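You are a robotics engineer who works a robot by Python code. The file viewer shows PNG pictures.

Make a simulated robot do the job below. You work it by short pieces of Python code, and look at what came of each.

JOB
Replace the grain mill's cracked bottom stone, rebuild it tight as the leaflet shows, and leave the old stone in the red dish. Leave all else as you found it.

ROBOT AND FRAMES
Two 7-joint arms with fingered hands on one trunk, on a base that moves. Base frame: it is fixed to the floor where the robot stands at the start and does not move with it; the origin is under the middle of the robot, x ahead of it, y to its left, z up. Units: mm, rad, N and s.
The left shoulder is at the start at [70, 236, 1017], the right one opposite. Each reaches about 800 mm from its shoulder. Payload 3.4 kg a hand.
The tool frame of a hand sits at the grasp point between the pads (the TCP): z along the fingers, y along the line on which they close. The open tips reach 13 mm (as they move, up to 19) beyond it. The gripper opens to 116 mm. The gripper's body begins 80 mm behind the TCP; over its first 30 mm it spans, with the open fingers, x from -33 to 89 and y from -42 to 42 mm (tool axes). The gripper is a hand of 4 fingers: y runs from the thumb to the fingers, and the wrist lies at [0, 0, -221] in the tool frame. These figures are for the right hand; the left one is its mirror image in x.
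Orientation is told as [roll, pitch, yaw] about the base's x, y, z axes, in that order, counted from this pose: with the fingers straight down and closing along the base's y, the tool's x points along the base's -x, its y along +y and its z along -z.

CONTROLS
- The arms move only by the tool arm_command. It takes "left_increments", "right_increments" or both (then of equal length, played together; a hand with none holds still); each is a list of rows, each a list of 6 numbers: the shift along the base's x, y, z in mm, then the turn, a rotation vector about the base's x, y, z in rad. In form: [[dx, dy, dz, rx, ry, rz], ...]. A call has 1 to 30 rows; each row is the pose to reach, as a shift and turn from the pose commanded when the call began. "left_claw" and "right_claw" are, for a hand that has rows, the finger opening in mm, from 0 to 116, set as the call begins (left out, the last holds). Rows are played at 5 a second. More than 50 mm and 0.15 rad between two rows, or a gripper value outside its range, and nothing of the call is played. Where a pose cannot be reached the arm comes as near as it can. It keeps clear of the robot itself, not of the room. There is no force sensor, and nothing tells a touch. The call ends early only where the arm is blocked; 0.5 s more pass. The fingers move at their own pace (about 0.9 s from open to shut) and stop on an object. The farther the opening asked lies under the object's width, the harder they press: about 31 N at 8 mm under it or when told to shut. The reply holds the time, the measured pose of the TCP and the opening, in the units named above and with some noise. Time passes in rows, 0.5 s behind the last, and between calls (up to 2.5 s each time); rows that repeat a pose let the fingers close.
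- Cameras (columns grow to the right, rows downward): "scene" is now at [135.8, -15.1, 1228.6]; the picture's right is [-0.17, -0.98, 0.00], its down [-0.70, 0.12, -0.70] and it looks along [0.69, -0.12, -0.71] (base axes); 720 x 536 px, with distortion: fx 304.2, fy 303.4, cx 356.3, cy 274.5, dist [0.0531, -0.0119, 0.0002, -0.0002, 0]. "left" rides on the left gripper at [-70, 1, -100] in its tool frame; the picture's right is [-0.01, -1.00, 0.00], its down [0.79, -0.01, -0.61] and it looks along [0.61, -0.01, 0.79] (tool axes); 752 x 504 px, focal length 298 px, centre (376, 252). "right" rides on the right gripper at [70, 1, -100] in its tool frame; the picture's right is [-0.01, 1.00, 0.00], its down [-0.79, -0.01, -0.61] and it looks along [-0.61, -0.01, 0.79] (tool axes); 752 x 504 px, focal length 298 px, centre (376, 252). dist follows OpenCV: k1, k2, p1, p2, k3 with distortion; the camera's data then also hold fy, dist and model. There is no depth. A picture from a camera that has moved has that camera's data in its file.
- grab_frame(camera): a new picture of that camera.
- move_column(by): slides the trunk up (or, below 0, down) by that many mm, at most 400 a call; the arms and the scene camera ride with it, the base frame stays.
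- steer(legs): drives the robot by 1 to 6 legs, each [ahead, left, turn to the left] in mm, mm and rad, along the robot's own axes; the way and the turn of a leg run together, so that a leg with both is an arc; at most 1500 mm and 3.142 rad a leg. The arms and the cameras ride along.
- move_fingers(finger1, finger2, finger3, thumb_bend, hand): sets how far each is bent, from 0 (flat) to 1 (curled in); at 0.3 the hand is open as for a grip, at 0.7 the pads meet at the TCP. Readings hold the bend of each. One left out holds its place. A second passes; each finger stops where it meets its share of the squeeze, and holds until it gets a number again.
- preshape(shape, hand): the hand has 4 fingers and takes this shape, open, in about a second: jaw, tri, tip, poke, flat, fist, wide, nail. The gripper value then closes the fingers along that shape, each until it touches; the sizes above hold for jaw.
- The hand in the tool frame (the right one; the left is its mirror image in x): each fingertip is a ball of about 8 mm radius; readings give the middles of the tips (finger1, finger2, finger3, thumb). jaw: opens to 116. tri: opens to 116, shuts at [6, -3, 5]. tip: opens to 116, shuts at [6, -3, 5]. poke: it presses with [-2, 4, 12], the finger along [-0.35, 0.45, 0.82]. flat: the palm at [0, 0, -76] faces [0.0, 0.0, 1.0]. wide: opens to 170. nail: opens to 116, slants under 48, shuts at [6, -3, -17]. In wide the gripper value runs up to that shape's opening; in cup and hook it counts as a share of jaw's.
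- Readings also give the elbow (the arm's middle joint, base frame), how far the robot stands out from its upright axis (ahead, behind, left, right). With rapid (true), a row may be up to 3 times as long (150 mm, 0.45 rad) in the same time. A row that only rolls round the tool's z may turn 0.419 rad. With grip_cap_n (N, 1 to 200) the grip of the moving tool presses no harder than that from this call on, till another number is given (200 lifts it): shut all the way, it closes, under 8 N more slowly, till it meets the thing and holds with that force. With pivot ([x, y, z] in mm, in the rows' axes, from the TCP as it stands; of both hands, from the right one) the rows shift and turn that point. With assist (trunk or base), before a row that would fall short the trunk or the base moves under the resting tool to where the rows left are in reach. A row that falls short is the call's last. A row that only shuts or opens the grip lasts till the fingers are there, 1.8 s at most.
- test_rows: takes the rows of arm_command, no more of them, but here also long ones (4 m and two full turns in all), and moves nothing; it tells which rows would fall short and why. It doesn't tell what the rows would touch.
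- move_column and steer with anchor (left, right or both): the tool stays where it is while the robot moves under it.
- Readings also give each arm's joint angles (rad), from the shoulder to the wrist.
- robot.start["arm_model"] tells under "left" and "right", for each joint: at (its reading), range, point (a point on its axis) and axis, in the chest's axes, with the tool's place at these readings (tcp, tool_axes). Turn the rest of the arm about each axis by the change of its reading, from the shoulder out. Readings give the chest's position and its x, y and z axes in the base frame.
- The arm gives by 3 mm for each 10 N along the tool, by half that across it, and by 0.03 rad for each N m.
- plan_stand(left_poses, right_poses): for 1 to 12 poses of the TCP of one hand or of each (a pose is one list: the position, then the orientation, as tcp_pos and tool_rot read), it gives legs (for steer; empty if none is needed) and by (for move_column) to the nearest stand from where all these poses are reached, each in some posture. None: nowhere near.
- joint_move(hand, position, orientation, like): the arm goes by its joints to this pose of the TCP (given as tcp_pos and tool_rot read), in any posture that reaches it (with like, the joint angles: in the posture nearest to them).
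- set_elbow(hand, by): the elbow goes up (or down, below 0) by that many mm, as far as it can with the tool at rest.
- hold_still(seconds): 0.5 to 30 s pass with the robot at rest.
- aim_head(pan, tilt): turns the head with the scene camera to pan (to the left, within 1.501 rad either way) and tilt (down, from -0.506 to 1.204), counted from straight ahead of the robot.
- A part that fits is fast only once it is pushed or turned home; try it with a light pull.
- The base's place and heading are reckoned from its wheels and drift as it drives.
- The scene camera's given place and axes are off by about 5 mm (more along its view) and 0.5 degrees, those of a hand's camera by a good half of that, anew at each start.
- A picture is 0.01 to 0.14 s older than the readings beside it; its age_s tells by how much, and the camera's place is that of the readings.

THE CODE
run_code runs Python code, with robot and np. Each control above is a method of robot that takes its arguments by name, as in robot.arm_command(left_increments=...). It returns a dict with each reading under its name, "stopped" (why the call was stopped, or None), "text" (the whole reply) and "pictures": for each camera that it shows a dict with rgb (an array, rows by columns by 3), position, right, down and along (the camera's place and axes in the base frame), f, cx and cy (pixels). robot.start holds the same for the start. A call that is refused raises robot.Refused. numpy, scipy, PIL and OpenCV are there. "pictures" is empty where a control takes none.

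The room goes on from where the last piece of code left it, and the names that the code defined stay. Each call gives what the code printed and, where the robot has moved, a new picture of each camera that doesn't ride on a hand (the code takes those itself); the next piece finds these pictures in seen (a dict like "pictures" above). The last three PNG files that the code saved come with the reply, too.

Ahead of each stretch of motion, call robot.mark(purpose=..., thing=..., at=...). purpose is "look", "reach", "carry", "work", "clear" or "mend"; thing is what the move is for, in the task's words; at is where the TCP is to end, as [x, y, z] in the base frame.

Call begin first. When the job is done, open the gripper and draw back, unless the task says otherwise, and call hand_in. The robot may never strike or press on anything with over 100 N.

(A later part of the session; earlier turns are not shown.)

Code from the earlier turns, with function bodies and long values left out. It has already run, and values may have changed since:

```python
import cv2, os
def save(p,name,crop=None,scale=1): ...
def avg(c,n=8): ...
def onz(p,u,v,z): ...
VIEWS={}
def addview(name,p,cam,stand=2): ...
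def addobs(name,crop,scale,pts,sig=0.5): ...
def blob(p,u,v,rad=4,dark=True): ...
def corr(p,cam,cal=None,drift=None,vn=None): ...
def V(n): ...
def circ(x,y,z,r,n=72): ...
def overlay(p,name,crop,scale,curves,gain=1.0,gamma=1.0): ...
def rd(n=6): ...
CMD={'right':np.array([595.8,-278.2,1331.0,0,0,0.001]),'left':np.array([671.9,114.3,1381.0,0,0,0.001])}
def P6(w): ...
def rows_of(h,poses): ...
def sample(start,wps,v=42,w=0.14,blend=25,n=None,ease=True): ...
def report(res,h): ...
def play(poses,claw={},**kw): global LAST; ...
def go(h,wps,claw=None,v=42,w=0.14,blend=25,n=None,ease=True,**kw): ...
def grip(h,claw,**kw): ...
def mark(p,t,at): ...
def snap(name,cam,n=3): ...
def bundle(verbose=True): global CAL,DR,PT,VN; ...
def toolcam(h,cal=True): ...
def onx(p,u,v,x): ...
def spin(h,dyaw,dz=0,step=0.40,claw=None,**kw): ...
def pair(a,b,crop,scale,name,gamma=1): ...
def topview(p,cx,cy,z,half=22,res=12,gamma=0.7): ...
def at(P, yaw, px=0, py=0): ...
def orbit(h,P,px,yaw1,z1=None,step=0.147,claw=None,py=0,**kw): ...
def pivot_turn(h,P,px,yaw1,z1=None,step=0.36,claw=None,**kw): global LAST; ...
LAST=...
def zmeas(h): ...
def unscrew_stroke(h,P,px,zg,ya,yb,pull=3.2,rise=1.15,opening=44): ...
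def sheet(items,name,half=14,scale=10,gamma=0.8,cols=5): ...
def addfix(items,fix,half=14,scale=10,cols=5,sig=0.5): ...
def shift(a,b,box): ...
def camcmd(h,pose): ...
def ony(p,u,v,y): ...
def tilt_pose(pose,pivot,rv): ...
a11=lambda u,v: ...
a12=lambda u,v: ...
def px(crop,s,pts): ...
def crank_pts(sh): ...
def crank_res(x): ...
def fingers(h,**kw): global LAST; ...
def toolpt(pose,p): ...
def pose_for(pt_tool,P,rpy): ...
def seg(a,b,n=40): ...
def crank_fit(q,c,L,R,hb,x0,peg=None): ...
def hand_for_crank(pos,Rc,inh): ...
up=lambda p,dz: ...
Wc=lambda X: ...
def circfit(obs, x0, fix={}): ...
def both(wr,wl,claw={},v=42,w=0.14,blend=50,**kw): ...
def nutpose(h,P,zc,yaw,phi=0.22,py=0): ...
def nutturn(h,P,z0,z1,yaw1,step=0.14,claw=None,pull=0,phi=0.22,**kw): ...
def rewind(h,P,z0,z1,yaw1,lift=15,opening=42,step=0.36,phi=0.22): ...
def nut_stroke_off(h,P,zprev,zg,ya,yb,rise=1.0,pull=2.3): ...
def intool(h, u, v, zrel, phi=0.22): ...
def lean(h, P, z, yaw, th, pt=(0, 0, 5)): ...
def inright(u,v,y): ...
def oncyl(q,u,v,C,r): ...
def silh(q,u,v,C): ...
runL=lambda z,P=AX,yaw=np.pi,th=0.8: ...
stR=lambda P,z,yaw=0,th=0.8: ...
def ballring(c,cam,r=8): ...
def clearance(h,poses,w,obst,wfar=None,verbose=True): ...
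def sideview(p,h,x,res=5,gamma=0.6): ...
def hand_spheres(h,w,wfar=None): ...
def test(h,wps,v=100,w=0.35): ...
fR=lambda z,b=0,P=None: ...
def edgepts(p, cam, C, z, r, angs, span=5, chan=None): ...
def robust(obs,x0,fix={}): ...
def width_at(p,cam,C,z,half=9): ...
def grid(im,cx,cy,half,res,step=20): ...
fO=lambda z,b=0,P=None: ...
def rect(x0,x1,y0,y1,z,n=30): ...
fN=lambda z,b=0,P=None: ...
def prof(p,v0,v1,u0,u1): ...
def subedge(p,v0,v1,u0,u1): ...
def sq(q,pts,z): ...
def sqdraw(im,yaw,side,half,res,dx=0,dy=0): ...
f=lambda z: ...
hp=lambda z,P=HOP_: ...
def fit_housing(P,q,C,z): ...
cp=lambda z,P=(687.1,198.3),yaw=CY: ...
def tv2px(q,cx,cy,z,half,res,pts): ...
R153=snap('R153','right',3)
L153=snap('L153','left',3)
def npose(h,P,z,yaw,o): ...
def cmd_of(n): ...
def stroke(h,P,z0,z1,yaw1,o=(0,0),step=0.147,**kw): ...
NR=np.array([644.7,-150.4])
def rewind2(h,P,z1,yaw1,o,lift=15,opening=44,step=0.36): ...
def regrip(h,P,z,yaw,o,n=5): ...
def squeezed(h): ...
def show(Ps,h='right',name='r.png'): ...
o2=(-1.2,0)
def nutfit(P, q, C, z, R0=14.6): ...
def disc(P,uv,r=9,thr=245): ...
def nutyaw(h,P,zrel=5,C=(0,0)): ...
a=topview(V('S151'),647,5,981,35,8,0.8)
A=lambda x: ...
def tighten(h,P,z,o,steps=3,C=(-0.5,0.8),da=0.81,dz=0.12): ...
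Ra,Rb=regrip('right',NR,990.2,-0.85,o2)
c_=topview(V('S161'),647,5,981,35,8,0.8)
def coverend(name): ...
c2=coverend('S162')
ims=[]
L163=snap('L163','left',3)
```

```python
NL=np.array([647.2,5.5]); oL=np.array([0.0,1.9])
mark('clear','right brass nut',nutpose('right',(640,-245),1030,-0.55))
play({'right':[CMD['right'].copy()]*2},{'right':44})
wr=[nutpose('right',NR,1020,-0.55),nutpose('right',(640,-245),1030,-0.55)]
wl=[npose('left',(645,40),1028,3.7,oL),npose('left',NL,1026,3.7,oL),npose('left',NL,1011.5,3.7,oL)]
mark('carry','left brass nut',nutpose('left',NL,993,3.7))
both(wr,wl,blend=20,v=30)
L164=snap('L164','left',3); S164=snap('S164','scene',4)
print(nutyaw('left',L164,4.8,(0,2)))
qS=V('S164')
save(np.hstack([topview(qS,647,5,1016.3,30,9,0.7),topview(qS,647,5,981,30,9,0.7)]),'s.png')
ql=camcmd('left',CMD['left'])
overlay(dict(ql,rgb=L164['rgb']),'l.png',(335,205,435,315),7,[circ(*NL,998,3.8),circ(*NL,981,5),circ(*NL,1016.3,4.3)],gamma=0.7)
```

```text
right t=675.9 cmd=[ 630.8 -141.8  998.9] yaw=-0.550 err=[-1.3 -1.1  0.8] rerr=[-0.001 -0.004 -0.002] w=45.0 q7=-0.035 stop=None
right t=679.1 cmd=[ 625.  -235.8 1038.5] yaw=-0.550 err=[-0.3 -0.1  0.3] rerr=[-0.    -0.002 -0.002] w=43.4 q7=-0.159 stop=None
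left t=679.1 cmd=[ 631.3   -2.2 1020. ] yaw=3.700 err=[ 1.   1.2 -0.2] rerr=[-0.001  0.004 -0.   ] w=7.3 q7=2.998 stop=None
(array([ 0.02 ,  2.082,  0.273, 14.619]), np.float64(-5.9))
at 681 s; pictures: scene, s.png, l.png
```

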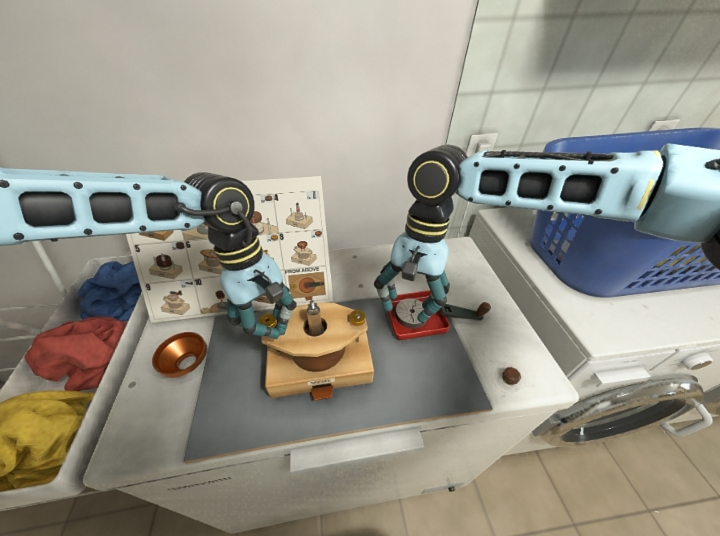

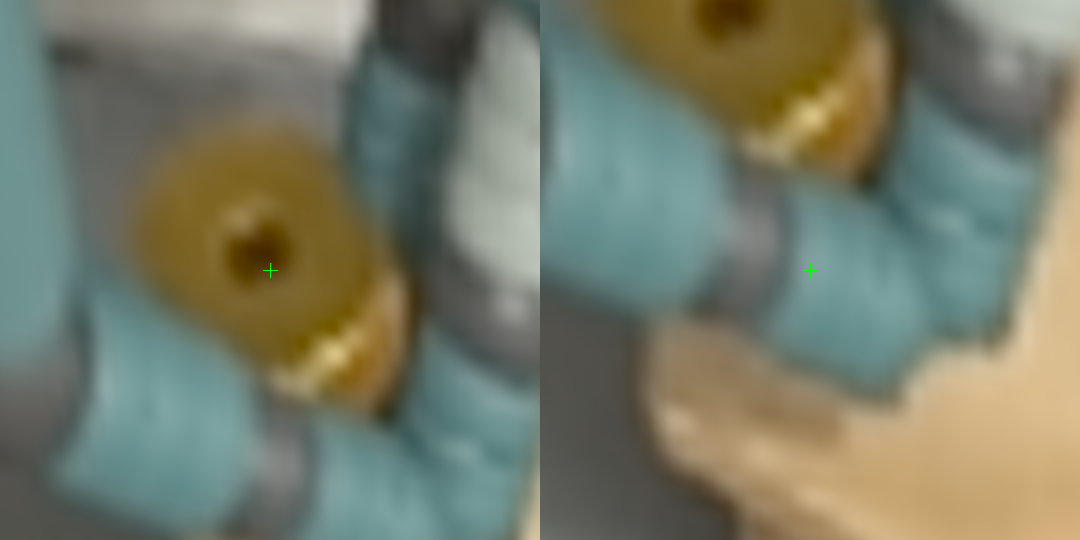

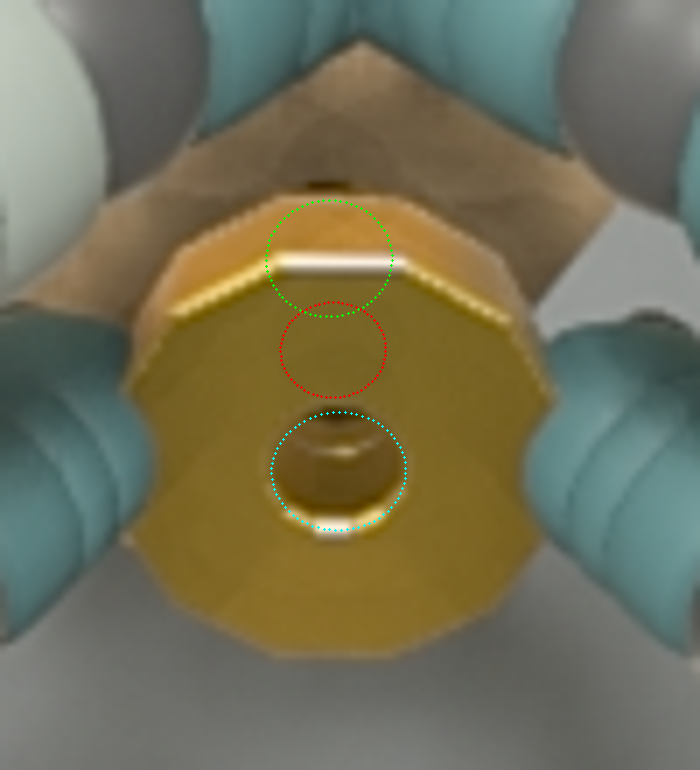

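```python
NL2=np.array([646.6,5.0])
go('left',[npose('left',NL2,1009.5,3.7,oL),npose('left',NL2,1002.5,3.7,oL)],v=2.5,blend=0,ease=False)
L165=snap('L165','left',2); x,s=nutyaw('left',L165,4.8,(0,2)); print(x,s)
if zmeas('left')-CMD['left'][2]<1.8 and abs(x[0])<1.2:
    NL2=np.array([646.9,5.2])
    go('left',[npose('left',NL2,992.6,3.7,oL)],v=2.5,ease=False)
L166=snap('L166','left',3); print(nutyaw('left',L166,4.8,(0,2)))
show([L164,L165,L166],'left','l.png')
```

```text
left t=684.9 cmd=[ 630.7   -2.7 1011. ] yaw=3.700 err=[ 0.9  0.2 -0.5] rerr=[-0.001  0.004 -0.   ] w=7.3 q7=3.002 stop=None
[ 0.051  2.163  0.264 14.594] -5.77
left t=687.7 cmd=[ 631.    -2.5 1001.1] yaw=3.700 err=[-0.3 -0.9  1.1] rerr=[-0.001 -0.002  0.003] w=7.3 q7=3.002 stop=None
(array([ 0.301,  2.142,  0.25 , 15.123]), np.float64(-5.94))
at 689 s; pictures: scene, l.png
```

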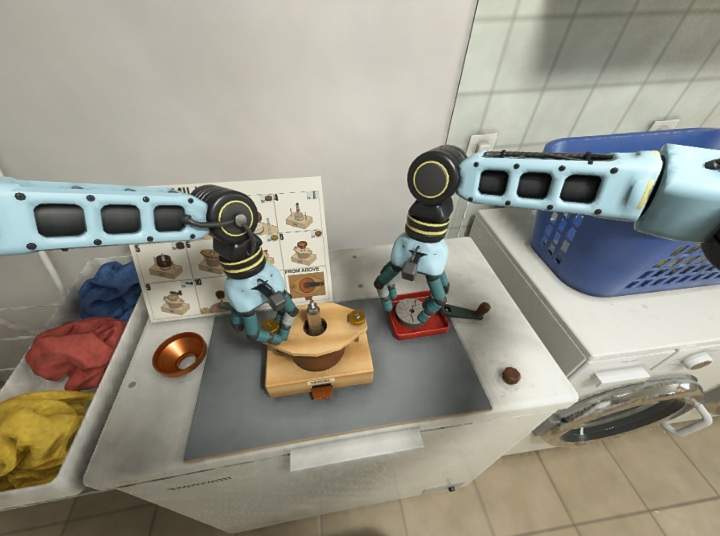

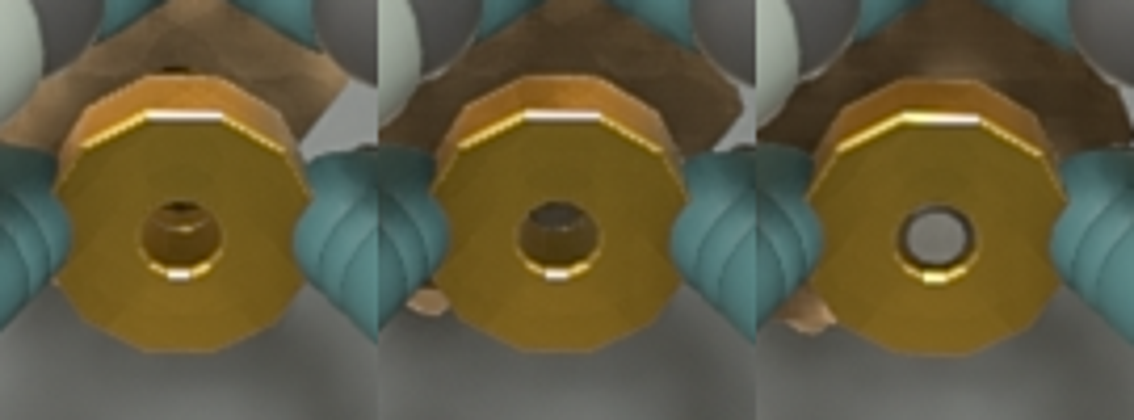

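```python
NL=np.array([647.0,5.3])
mark('work','left brass nut',nutpose('left',NL,991,-2.25))
stroke('left',NL,992.3,991.2,-2.25,oL)
L167=snap('L167','left',2); print(nutyaw('left',L167,4.8,(0,2)))
oL2=(-0.8,0.5)
La,Lb=regrip('left',NL,991.2,3.7,oL2)
print(nutyaw('left',La,5.5,(-1,0.5)),nutyaw('left',Lb,5.5,(-1,0.5)))
if squeezed('left'): stroke('left',NL,991.2,990.2,-2.25,oL2)
L168=snap('L168','left',2); print(nutyaw('left',L168,5.5,(-1,0.5)))
show([L167,La,Lb,L168],'left','l.png')
```

```text
left t=695.5 cmd=[ 659.8   -6.9 1000. ] yaw=-0.654 err=[ 0.2 -0.6  1.6] rerr=[0.005 0.004 0.002] w=7.3 q7=-1.002 stop=None
left t=698.3 cmd=[634.5  -7.2 999.7] yaw=-2.250 err=[-0.2 -0.8  2.3] rerr=[0.002 0.001 0.002] w=7.3 q7=-2.813 stop=None
(array([ 0.204,  2.061,  0.236, 15.178]), np.float64(-6.22))
left t=701.4 cmd=[634.5  -7.2 999.7] yaw=-2.250 err=[-1.2 -0.   1.5] rerr=[0.003 0.002 0.001] w=44.8 q7=-2.815 stop=None
left t=705.5 cmd=[631.2  -4.  999.7] yaw=3.700 err=[-1.   0.5  2.1] rerr=[0.002 0.001 0.005] w=44.0 q7=2.986 stop=None
left t=711.5 cmd=[631.2  -4.  999.7] yaw=3.700 err=[-2.3 -0.9 -0.1] rerr=[0.001 0.003 0.003] w=7.4 q7=2.985 stop=None
[[-19.5, 6.4, 4.3], [19.1, 19.8, 3.7], [19.2, -17.7, 3.7], [-19.4, -2.8, 2.1]]
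(array([-2.258,  1.521,  0.031, 14.873]), np.float64(-7.56)) (array([-3.312,  1.705,  0.013, 15.236]), np.float64(-6.84))
left t=720.4 cmd=[661.3  -6.3 999. ] yaw=-0.654 err=[0.6 1.  1.2] rerr=[ 0.001 -0.003  0.004] w=0.3 q7=-0.998 stop=None
left t=723.0 cmd=[635.1  -8.7 998.7] yaw=-2.250 err=[ 3.9 -3.9  1.7] rerr=[-0.006  0.001 -0.005] w=0.3 q7=-2.829 stop=None
(array([-0.443, -3.831,  0.189, 15.399]), np.float64(-3.26))
at 723 s; pictures: scene, l.png
```

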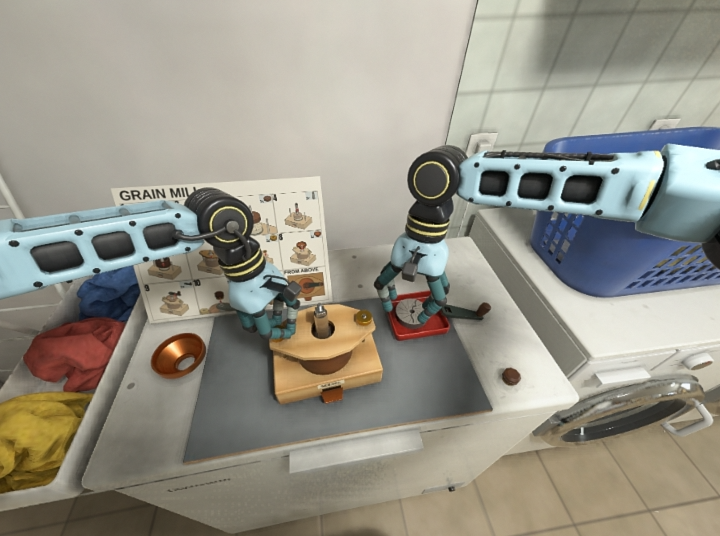

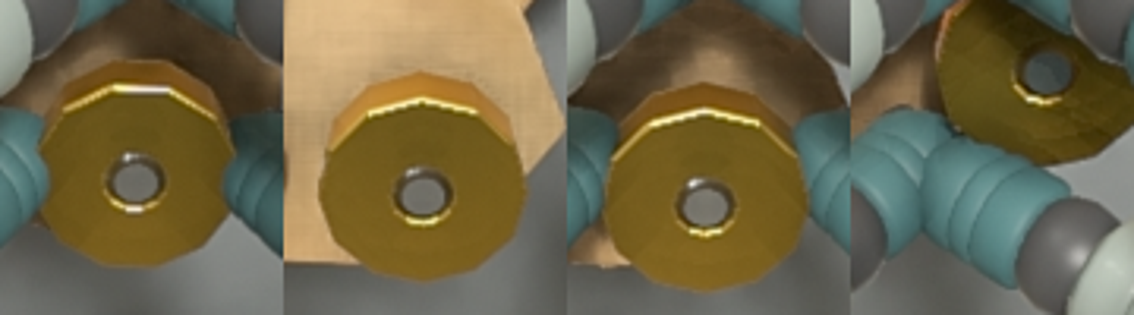

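```python
S169=snap('S169','scene',4); L169=snap('L169','left',3); R169=snap('R169','right',3)
pair(S164,S169,(215,270,400,415),3.2,'s.png',0.8)
save(dict(rgb=255*(L169['rgb']/255)**0.7),'l.png',(226,100,546,400),3)
print(LAST['text'])
```

```text
clock: 723.0
left_tcp_pos: [639.0, -12.6, 1000.4]
left_tool_rot: [0.003, -0.225, -2.256]
left_gripper_width: 0.3
left_shape: jaw
left_bend: [0.7, 0.68, 0.77, 0.72]
left_fingertips: [[-18.5, 6.2, 5.9], [19.1, 12.2, 4.4], [18.2, 5.2, -2.6], [-20.6, -2.1, 2.8]]
left_joint angles: [1.703, 0.518, -1.824, 1.59, -1.243, 1.3, -2.829]
left_elbow: [486.2, 271.2, 1273.6]
right_tcp_pos: [625.9, -237.6, 1036.9]
right_tool_rot: [0.001, 0.219, -0.552]
right_gripper_width: 43.4
right_shape: jaw
right_bend: [0.55, 0.54, 0.54, 0.55]
right_fingertips: [[18.7, 28.9, 4.4], [-18.8, 30.5, 5.9], [-18.7, -30.9, 5.2], [18.2, -29.9, 5.2]]
right_joint angles: [1.874, 0.747, -1.929, 1.7, 1.99, -1.426, -0.157]
right_elbow: [452.8, -479.5, 1304.7]
left joints allow a turn about the tool's z of: [0.175, -6.109]
trunk travel left (down, up): [-754.0, 186.0]
robot x, y, heading: [172.8, -76.3, -0.001]
stands out: [554.0, 263.0, 415.0, 478.0]
chest position: [175.5, -78.6, 1246.4]
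chest axes: [[1.0, 0.0007, -0.0055], [-0.0007, 1.0, 0.0022], [0.0055, -0.0022, 1.0]]
head pan, tilt: [-0.176, 0.787]
at 723 s; pictures: s.png, l.png
```

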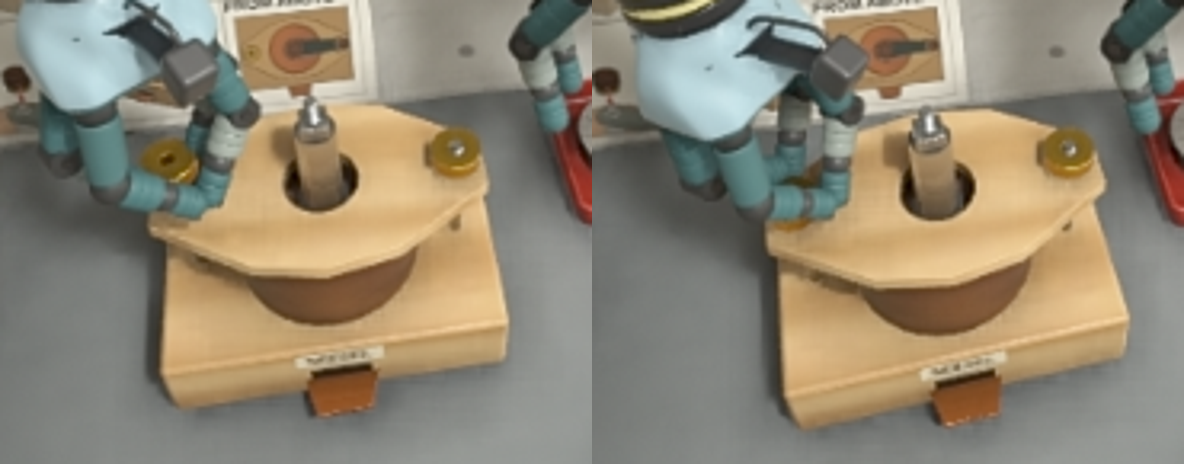

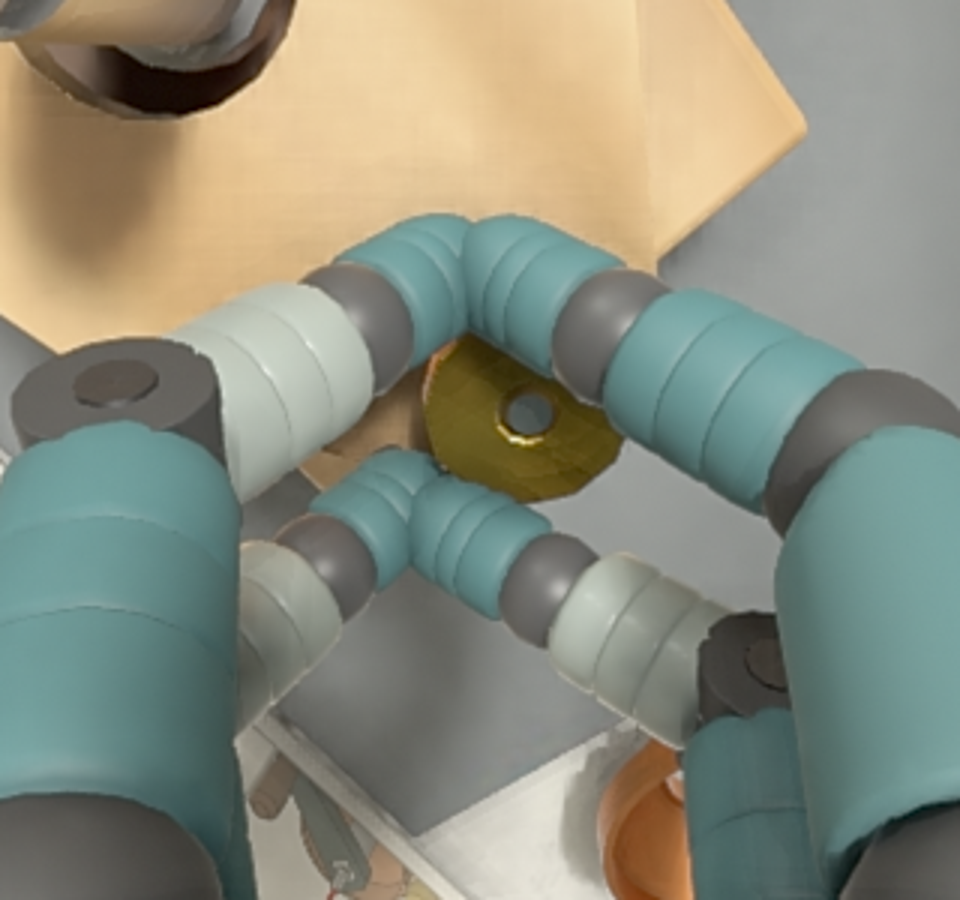

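```python
c0=CMD['left'].copy()
c1=c0+[3.8,-3.4,1.5,0,0,0]
mark('mend','left brass nut',up(c1,24))
play({'left':[c1,c1,up(c1,5),up(c1,12),up(c1,20),up(c1,24)]})
print(LAST['left_fingertips'])
play({'left':[CMD['left'].copy()]},{'left':44})
S170=snap('S170','scene',5); L170=snap('L170','left',4); R170=snap('R170','right',3)
pair(S164,S170,(215,270,400,415),3.2,'s.png',0.8)
save(dict(rgb=255*(L170['rgb']/255)**0.7),'l.png',(176,0,576,400),2.4)
```

```text
left t=724.7 cmd=[ 638.9  -12.1 1024.2] yaw=-2.250 err=[ 0.6 -0.4  1.5] rerr=[-0.002  0.007 -0.001] w=0.3 q7=-2.824 stop=None
[[-19.0, 6.3, 5.0], [19.1, 12.2, 4.4], [18.8, 4.7, -2.4], [-19.5, -1.8, 3.2]]
left t=725.8 cmd=[ 638.9  -12.1 1024.2] yaw=-2.250 err=[ 0.7 -0.4  1.2] rerr=[-0.002  0.007 -0.001] w=43.6 q7=-2.824 stop=None
at 726 s; pictures: scene, s.png, l.png
```

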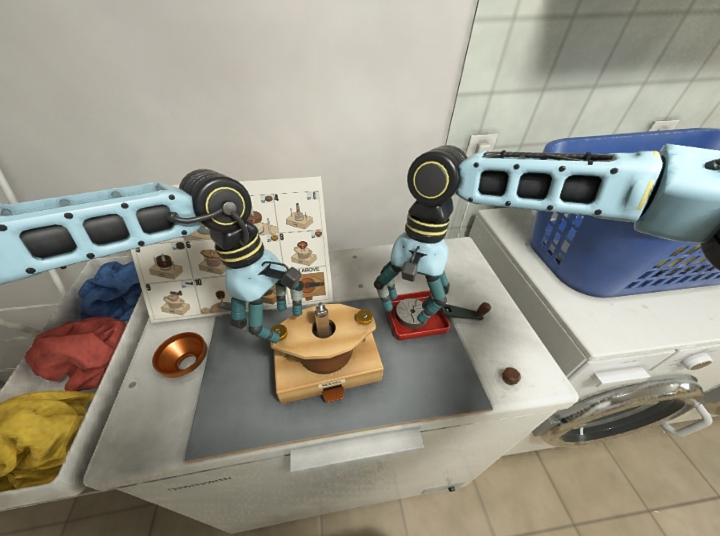

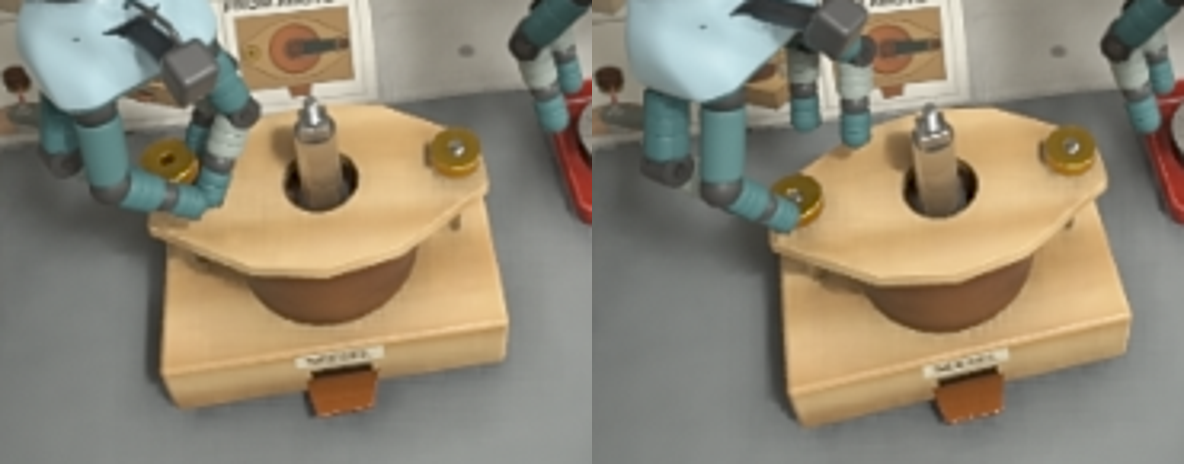

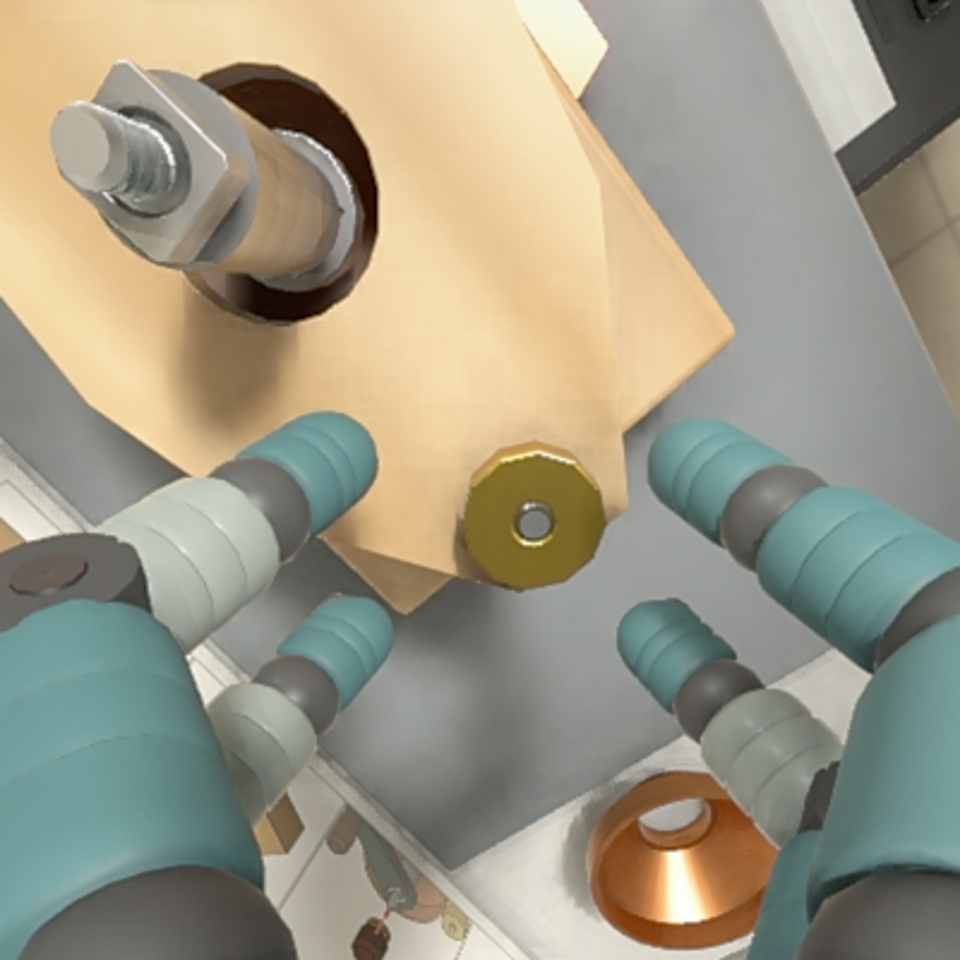

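```python
ql=camcmd('left',CMD['left']); c=(176,0,576,400)
for nm,q in (('cmd',ql),('meas',V('L170'))):
    print(nm,'stud',onz(q,*px(c,2.4,[(534,521)])[0],998),'spindle',onz(q,*px(c,2.4,[(76,146)])[0],1052.5))
x,s=nutfit(L170,ql,onz(ql,*px(c,2.4,[(534,521)])[0],997)[:2],997); print('nut',x,s)
# rigid shift of the mill from the scene pictures
def tvpair(n0,n1,z,C,half=120,res=3):
    return topview(V(n0),*C,z,half,res,0.8),topview(V(n1),*C,z,half,res,0.8)
def rigid(n0,n1,z,C,mask,init=(0,0,0),half=120,res=3):
    a_,b_=tvpair(n0,n1,z,C,half,res); g0=cv2.cvtColor(a_,cv2.COLOR_RGB2GRAY).astype(np.float32); g1=cv2.cvtColor(b_,cv2.COLOR_RGB2GRAY).astype(np.float32)
    return a_,b_
a_,b_=tvpair('S151','S170',981,(645,-75))
c_,d_=tvpair('S164','S170',997,(645,-75))
save(np.hstack([grid(a_,645,-75,120,3),grid(d_,645,-75,120,3)]),'s.png',None,0.85)
for n,pts in (('S164',[(455,150),(309,104)]),('S170',[(1069-592,149),(929-592,110)])):
    q=V(n); p=px((215,270,400,415),3.2,pts); print(n,onz(q,*p[0],998),onz(q,*p[1],1052.5))
save(R170,'r.png')
```

```text
cmd stud [633.7  -9.5 998. ] spindle [ 639.   -87.1 1052.5]
meas stud [633.8  -9.8 998. ] spindle [ 639.   -86.4 1052.5]
nut [634.45   -8.41    0.371  14.739] -7.56
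S164 [ 641.9 -149.7  998. ] [ 644.4  -72.5 1052.5]
S170 [ 641.  -162.3  998. ] [ 638.5  -86.4 1052.5]
at 726 s; pictures: s.png, r.png
```

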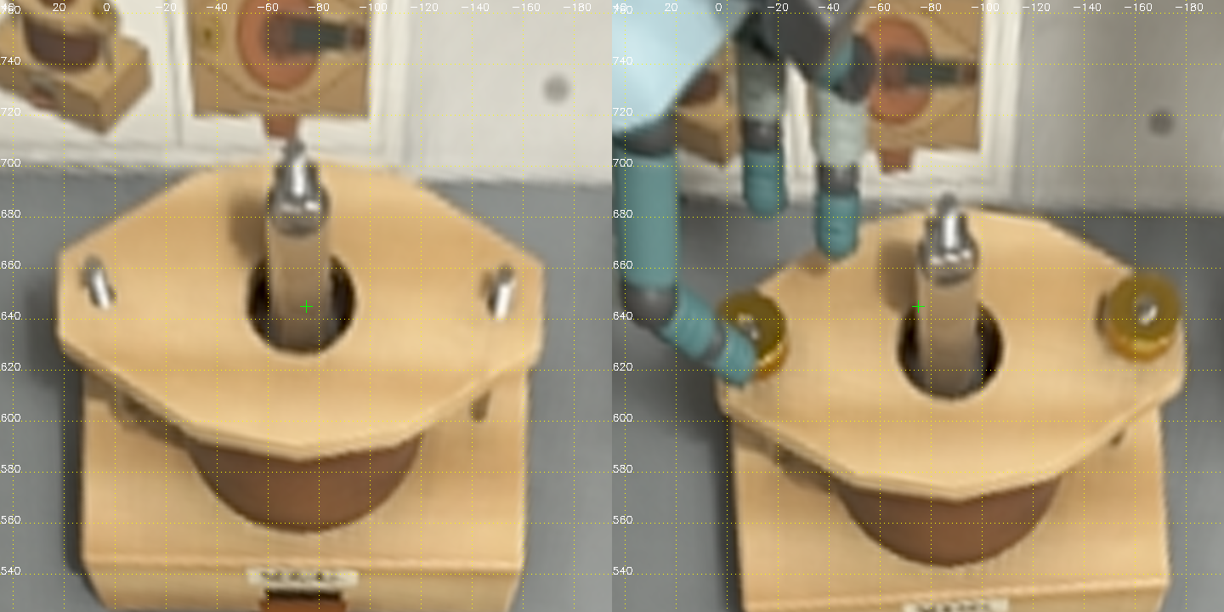

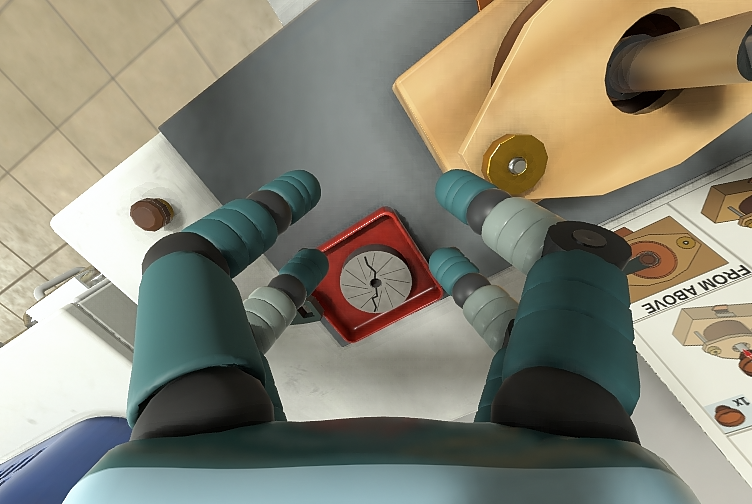

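```python
qr=camcmd('right',CMD['right'])
print('right stud',onz(qr,519.5,167,998),onz(V('R170'),519.5,167,998))
NL=np.array([633.9,-9.2]); AX=np.array([639.0,-86.7]); NR=np.array([644.0,-164.0])
oL2=np.array([1.3,1.0])
y0=CMD['left'][5]; P0=toolpt(CMD['left'],[19,0,4.5]); n=18
wt=np.ones(n); wt[0]=wt[-1]=0.5; s_=np.cumsum(wt)/wt.sum()
ps=[npose('left',P0[:2]+(NL-P0[:2])*min(1,2*si),P0[2]+(1006-P0[2])*si-14.8*max(0,(si-0.8)*5),y0+(3.7-y0)*si,oL2*si) for si in s_]
mark('mend','left brass nut',ps[-1])
play({'left':ps},rapid=True)
L171=snap('L171','left',3); x,s=nutyaw('left',L171,5.8,(1,1)); print(x,s)
TL=camcmd('left',nutpose('left',(0,0),0,0))
ims=[topview(dict(TL,rgb=P['rgb']),0,0,z,18,10,0.8) for P,z in ((VIEWS['L55'][0],4),(L167,5),(L171,5.8))]
save(np.hstack(ims),'l.png')
```

```text
right stud [ 643.9 -164.6  998. ] [ 645.7 -163.9  998. ]
left t=730.0 cmd=[619.6 -17.  999.7] yaw=3.700 err=[-0.3 -0.3  1.5] rerr=[ 0.     0.004 -0.002] w=43.9 q7=2.96 stop=None
[ 0.855  1.229  0.315 14.776] -7.8
at 730 s; pictures: scene, l.png
```

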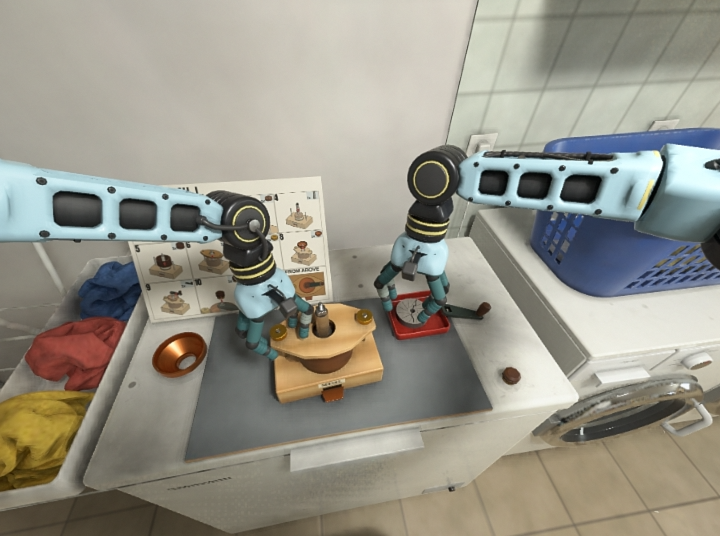

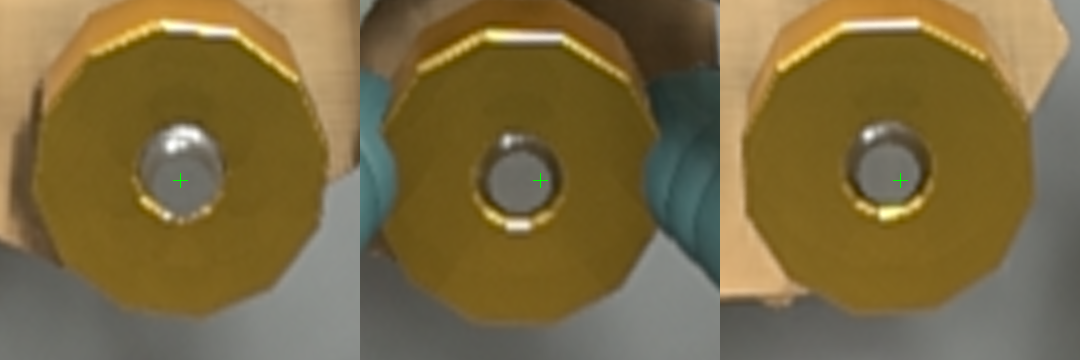

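```python
def inhand(h,z=5.5):
    p=avg(h,2); x,s=nutyaw(h,p,z,(1,1) if h=='left' else (-1,0.5)); far=x[0]*(1 if h=='right' else -1)
    t=np.array(LAST[h+'_fingertips']); print('   in-hand',x,s,'tips',t[:,1]); return p,x,far
def safe_stroke(h,P,z0,z1,yaw1,o,parts=2):
    y0=CMD[h][5]; pics=[]
    for i in range(parts):
        p,x,far=inhand(h); pics.append(p)
        if far>1.5 or far<-4.5 or not squeezed(h): print('grip not good'); return pics,False
        stroke(h,P,z0+(z1-z0)*i/parts,z0+(z1-z0)*(i+1)/parts,y0+(yaw1-y0)*(i+1)/parts,o)
    p,x,far=inhand(h); pics.append(p)
    return pics,True
mark('work','left brass nut',nutpose('left',NL,990,-2.25))
play({'left':[CMD['left'].copy()]*5},{'left':0})
pics,ok=safe_stroke('left',NL,991.0,990.0,-2.25,oL2)
show(pics,'left','l.png')
```

```text
left t=735.9 cmd=[619.6 -17.  999.7] yaw=3.700 err=[-0.4  1.  -0.2] rerr=[ 0.001  0.004 -0.002] w=10.9 q7=2.96 stop=None
   in-hand [ 0.065  1.27   0.352 14.725] -6.58 tips [  7.3  19.3 -16.7  -2.5]
left t=742.9 cmd=[646.7   0.8 999. ] yaw=0.725 err=[-0.  -0.2  0.4] rerr=[0.    0.001 0.005] w=10.9 q7=0.475 stop=None
   in-hand [ 0.673  1.569  0.361 14.43 ] -10.13 tips [  7.3  20.3 -16.7  -2.5]
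left t=749.5 cmd=[622.9 -21.2 998.5] yaw=-2.250 err=[0.4 1.  2.1] rerr=[0.002 0.003 0.002] w=10.9 q7=-2.772 stop=None
   in-hand [ 0.444  1.384  0.433 14.68 ] -6.18 tips [  7.3  19.2 -16.7  -2.5]
at 750 s; pictures: scene, l.png
```

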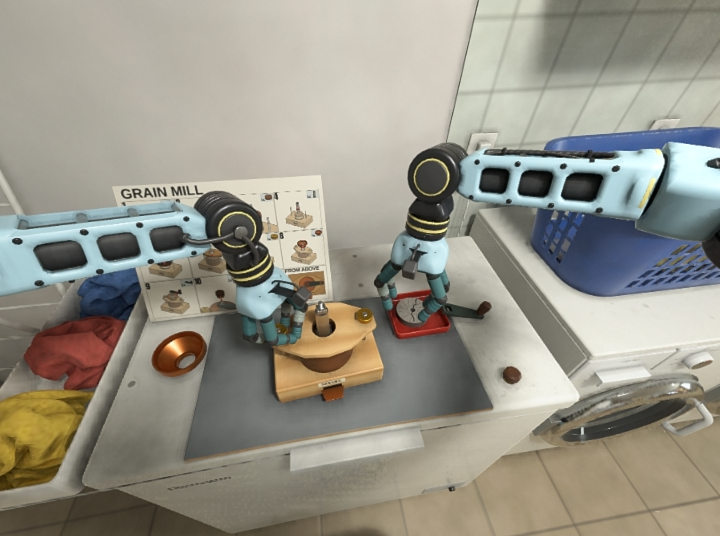

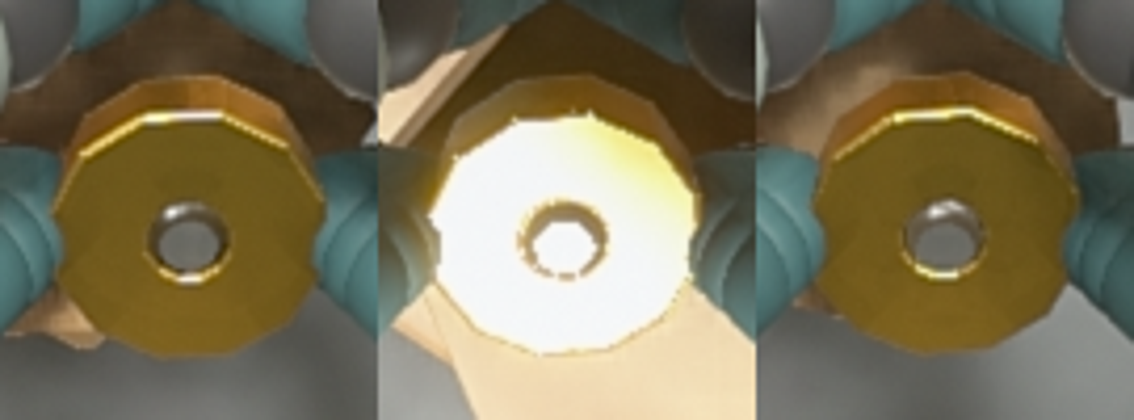

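```python
rewind2('left',NL,990.6,3.7,oL2)
L172=snap('L172','left',4); x,s=nutyaw('left',L172,5,(1,1)); print(x,s)
ims=[]
for P,z in ((L166,5),(L171,5.8),(L172,5),(VIEWS['L57'][0],4),(VIEWS['L55'][0],4)):
    x,s=nutfit(P,TL,(0.5,1),z); ims.append(topview(dict(TL,rgb=P['rgb']),x[0],x[1],z,7,16,0.8))
save(np.hstack(ims),'l.png')
```

```text
left t=753.8 cmd=[622.9 -21.2 998.5] yaw=-2.250 err=[-0.2 -1.   2.2] rerr=[ 0.003 -0.003  0.002] w=44.9 q7=-2.772 stop=None
left t=757.9 cmd=[619.6 -17.  999.1] yaw=3.700 err=[ 0.4 -0.   0.6] rerr=[ 0.002  0.002 -0.002] w=44.4 q7=2.976 stop=None
[ 0.133  0.482  0.128 14.782] -7.55
at 758 s; pictures: scene, l.png
```

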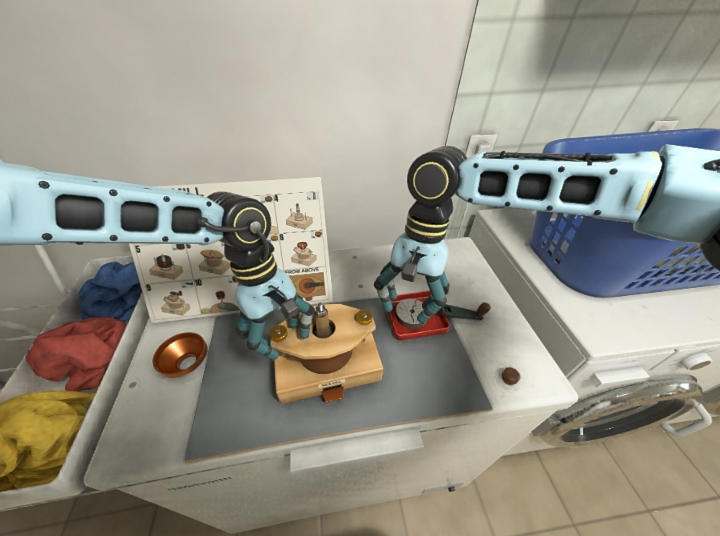

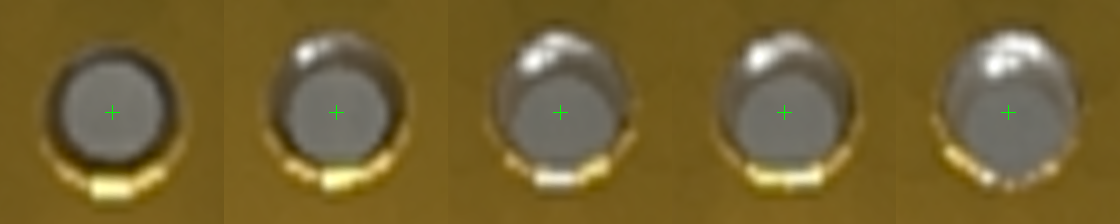

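```python
oL3=np.array([1.9,1.3])
play({'left':[npose('left',NL,990.6,3.7,oL3)]*5},{'left':0})
pics,ok=safe_stroke('left',NL,990.6,989.9,-0.63,(oL3+oL2)/2,parts=1)
def tighten(h,P,z,o,steps=3,da=0.81,dz=0.12,zr=5):
    p,prev,far=inhand(h,zr); pics=[p]; d=0
    for i in range(steps):
        if far>1.5 or far<-4.5 or not squeezed(h): print('grip not good'); break
        stroke(h,P,z-dz*i,z-dz*(i+1),CMD[h][5]-da,o)
        p,x,far=inhand(h,zr); pics.append(p)
        d=(x[2]-prev[2]+0.1)%(np.pi/6)-0.1; print('   slip',round(d,3)); prev=x
        if d>0.12: break
    return pics,d
if ok:
    p2,d=tighten('left',NL,989.9,(oL3+oL2)/2,2)
    show(pics[:1]+p2,'left','l.png')
```

```text
left t=763.9 cmd=[619.9 -16.4 999.1] yaw=3.700 err=[-0.5 -0.9 -0. ] rerr=[0.    0.004 0.002] w=8.6 q7=2.974 stop=None
   in-hand [ 0.765  1.29   0.072 14.658] -6.62 tips [  5.6  20.5 -17.1  -3.6]
left t=772.2 cmd=[646.1 -19.5 998.4] yaw=-0.630 err=[2.5 1.1 0.9] rerr=[ 0.    -0.006 -0.002] w=0.1 q7=-0.908 stop=None
   in-hand [ 0.212 -0.568  0.518 14.933] -3.9 tips [ 5.3 11.5  5.6  1.7]
   in-hand [ 0.15  -0.242  0.491 14.914] -3.94 tips [ 5.3 11.5  5.6  1.7]
grip not good
at 772 s; pictures: scene, l.png
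```

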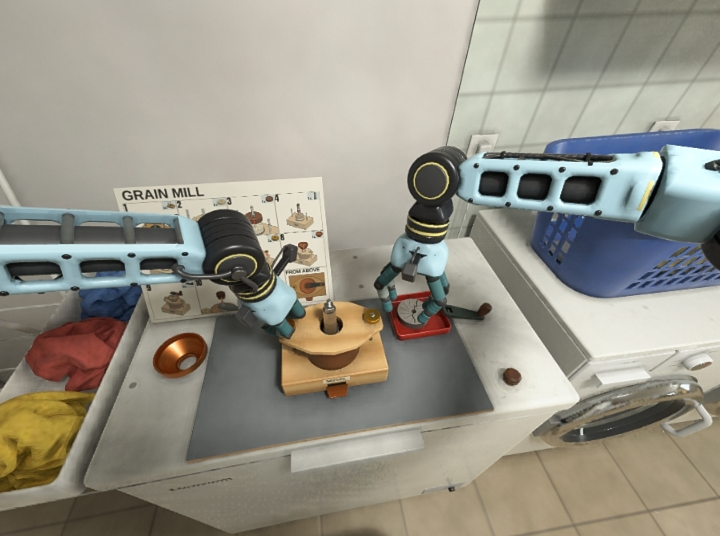

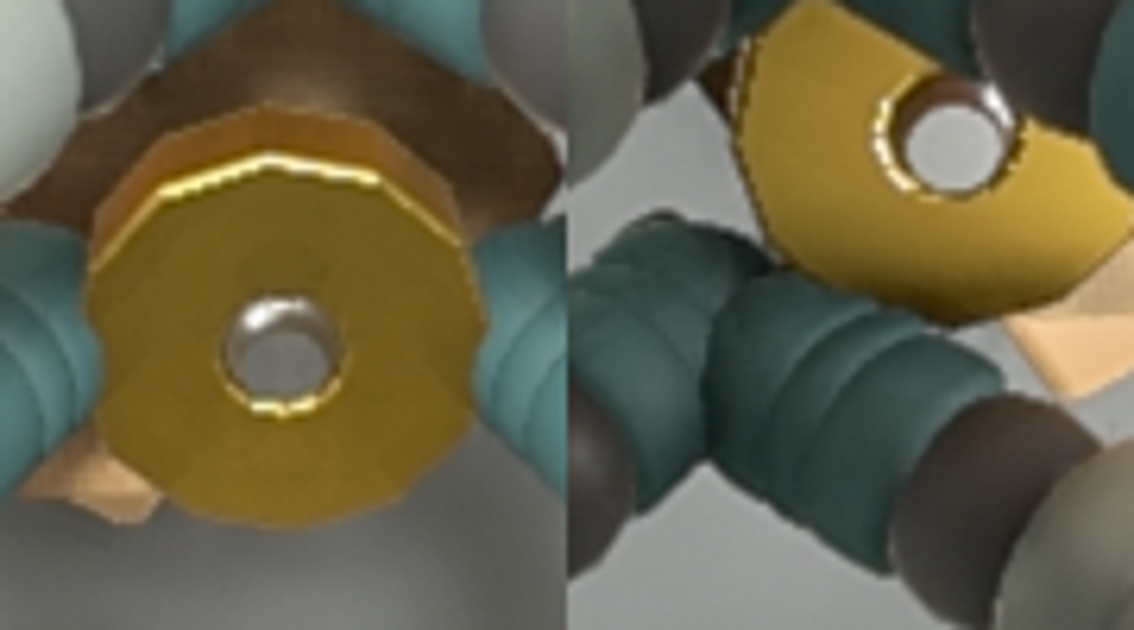

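```python
c0=CMD['left'].copy()
c1=c0+[2.4,0.8,1.0,0,0,0]
mark('mend','left brass nut',up(c1,24))
play({'left':[c1,c1,up(c1,5),up(c1,12),up(c1,20),up(c1,24)]})
play({'left':[CMD['left'].copy()]},{'left':44})
S173=snap('S173','scene',5); L173=snap('L173','left',4); R173=snap('R173','right',3)
pair(S164,S173,(215,270,415,415),3,'s.png',0.8)
save(dict(rgb=255*(L173['rgb']/255)**0.8),'l.png',(176,0,576,400),2.4)
save(R173,'r.png')
```

```text
left t=773.8 cmd=[ 648.5  -18.7 1023.4] yaw=-0.630 err=[-0.6 -0.4  0.8] rerr=[ 0.001 -0.003  0.001] w=0.1 q7=-0.934 stop=None
left t=774.9 cmd=[ 648.5  -18.7 1023.4] yaw=-0.630 err=[-0.4 -0.3  0.6] rerr=[ 0.001 -0.003  0.001] w=43.1 q7=-0.934 stop=None
at 775 s; pictures: scene, s.png, l.png, r.png
```

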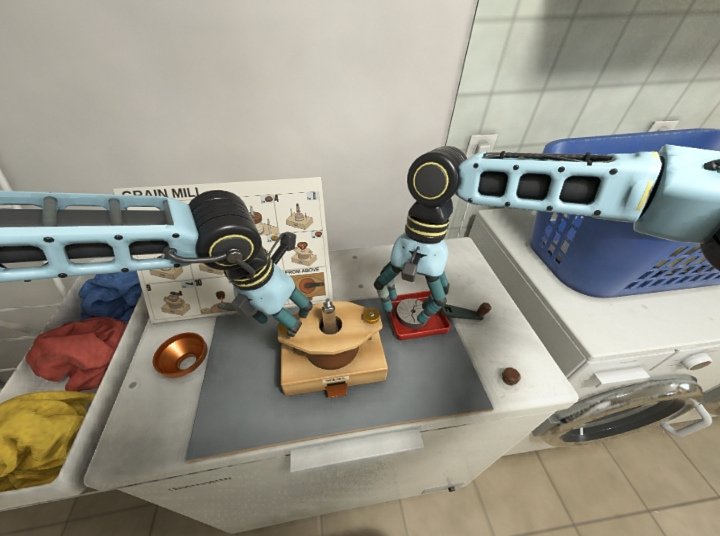

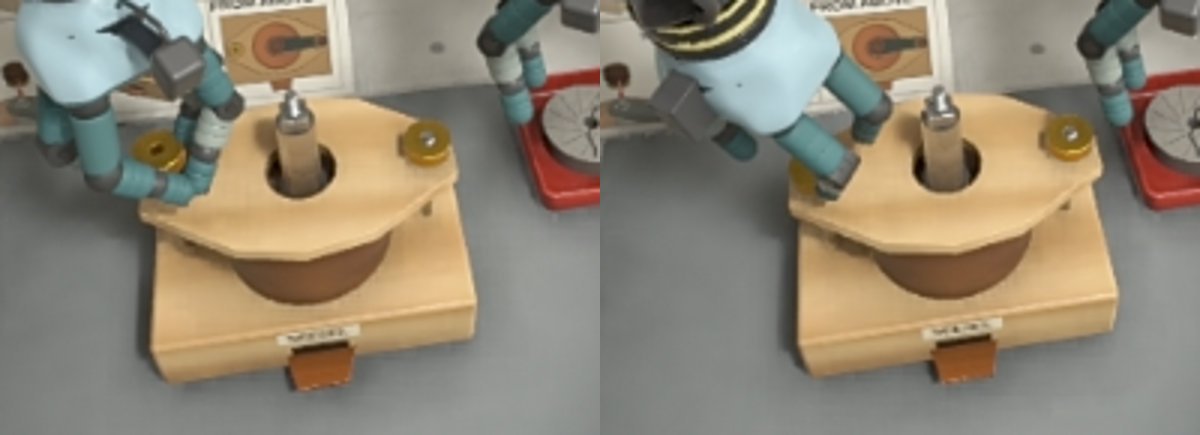

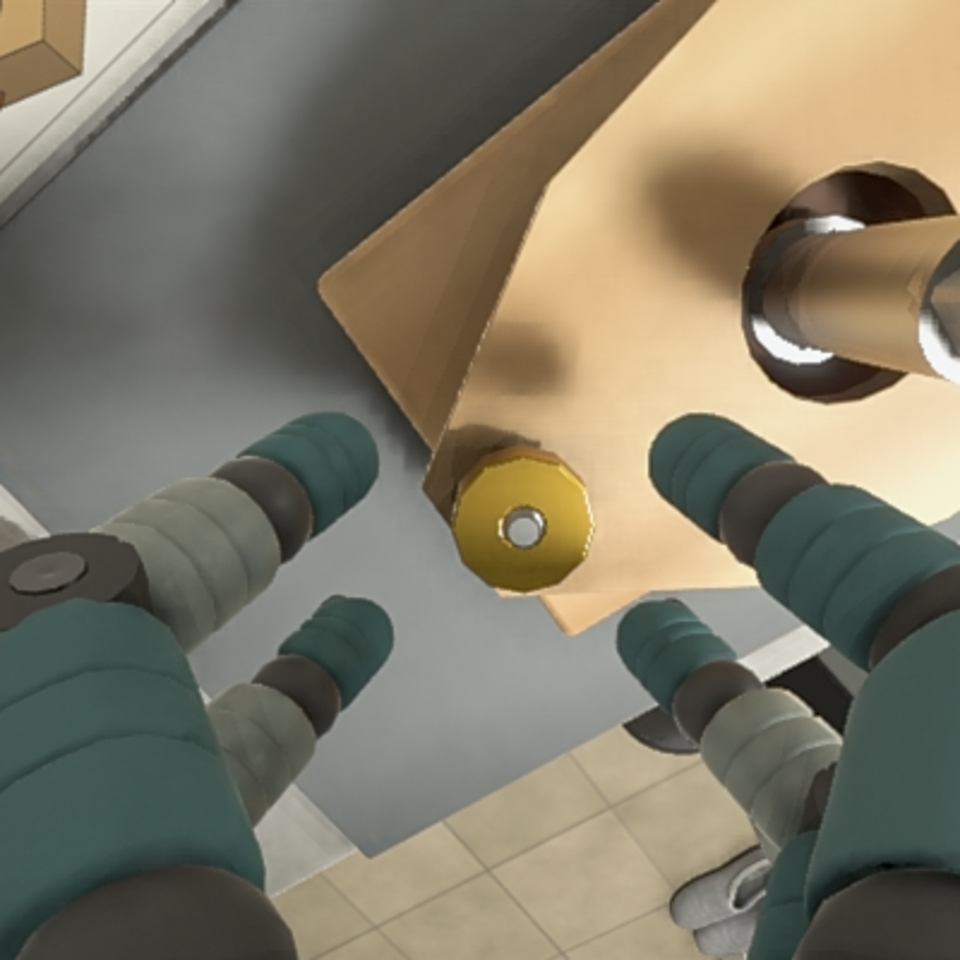

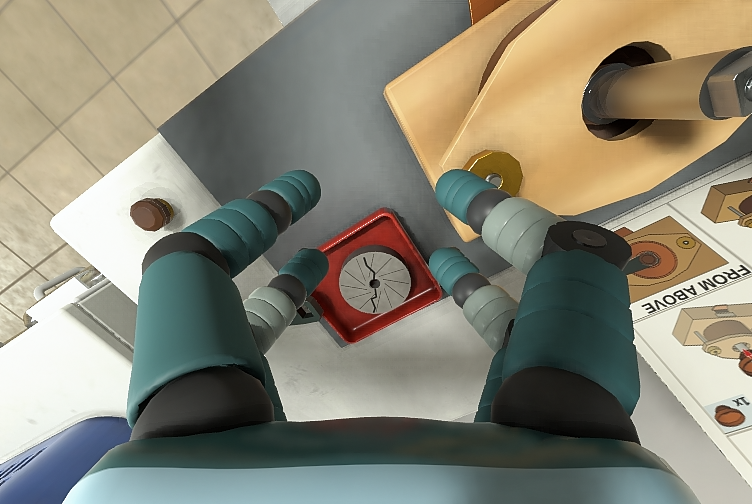

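```python
ql=camcmd('left',CMD['left']); c=(176,0,576,400)
for nm,q in (('cmd',ql),('meas',V('L173'))): print(nm,'stud',onz(q,*px(c,2.4,[(524,531)])[0],998))
xn,s=nutfit(L173,ql,onz(ql,*px(c,2.4,[(523,525)])[0],995.5)[:2],995.5); print('nut',xn,s)
qr=camcmd('right',CMD['right']); print('right stud',onz(qr,495,180,998))
q=V('S173'); p=px((215,270,415,415),3,[(1069-600,134),(938-600,92)]); print(onz(q,*p[0],998),onz(q,*p[1],1052.5))
ims=[]
for P,qq,C,z in ((L170,None,None,None),):
    pass
im=topview(dict(ql,rgb=L173['rgb']),xn[0],xn[1],995.5,18,16,0.8)
for k in range(12):
    a_=xn[2]+k*np.pi/6; cv2.circle(im,(int((18-14.5*np.sin(a_))*16),int((18-14.5*np.cos(a_))*16)),3,(255,0,0),-1)
save(im,'l.png'); print(ql['position'])
```

```text
cmd stud [645.8 -21.2 998. ]
meas stud [646.4 -21.3 998. ]
nut [645.643 -20.706   0.453  14.667] -7.73
right stud [ 643.5 -177.3  998. ]
[ 643.6 -176.6  998. ] [ 645.1  -99.4 1052.5]
[ 689.7051  -41.6204 1137.6184]
at 775 s; pictures: l.png
```

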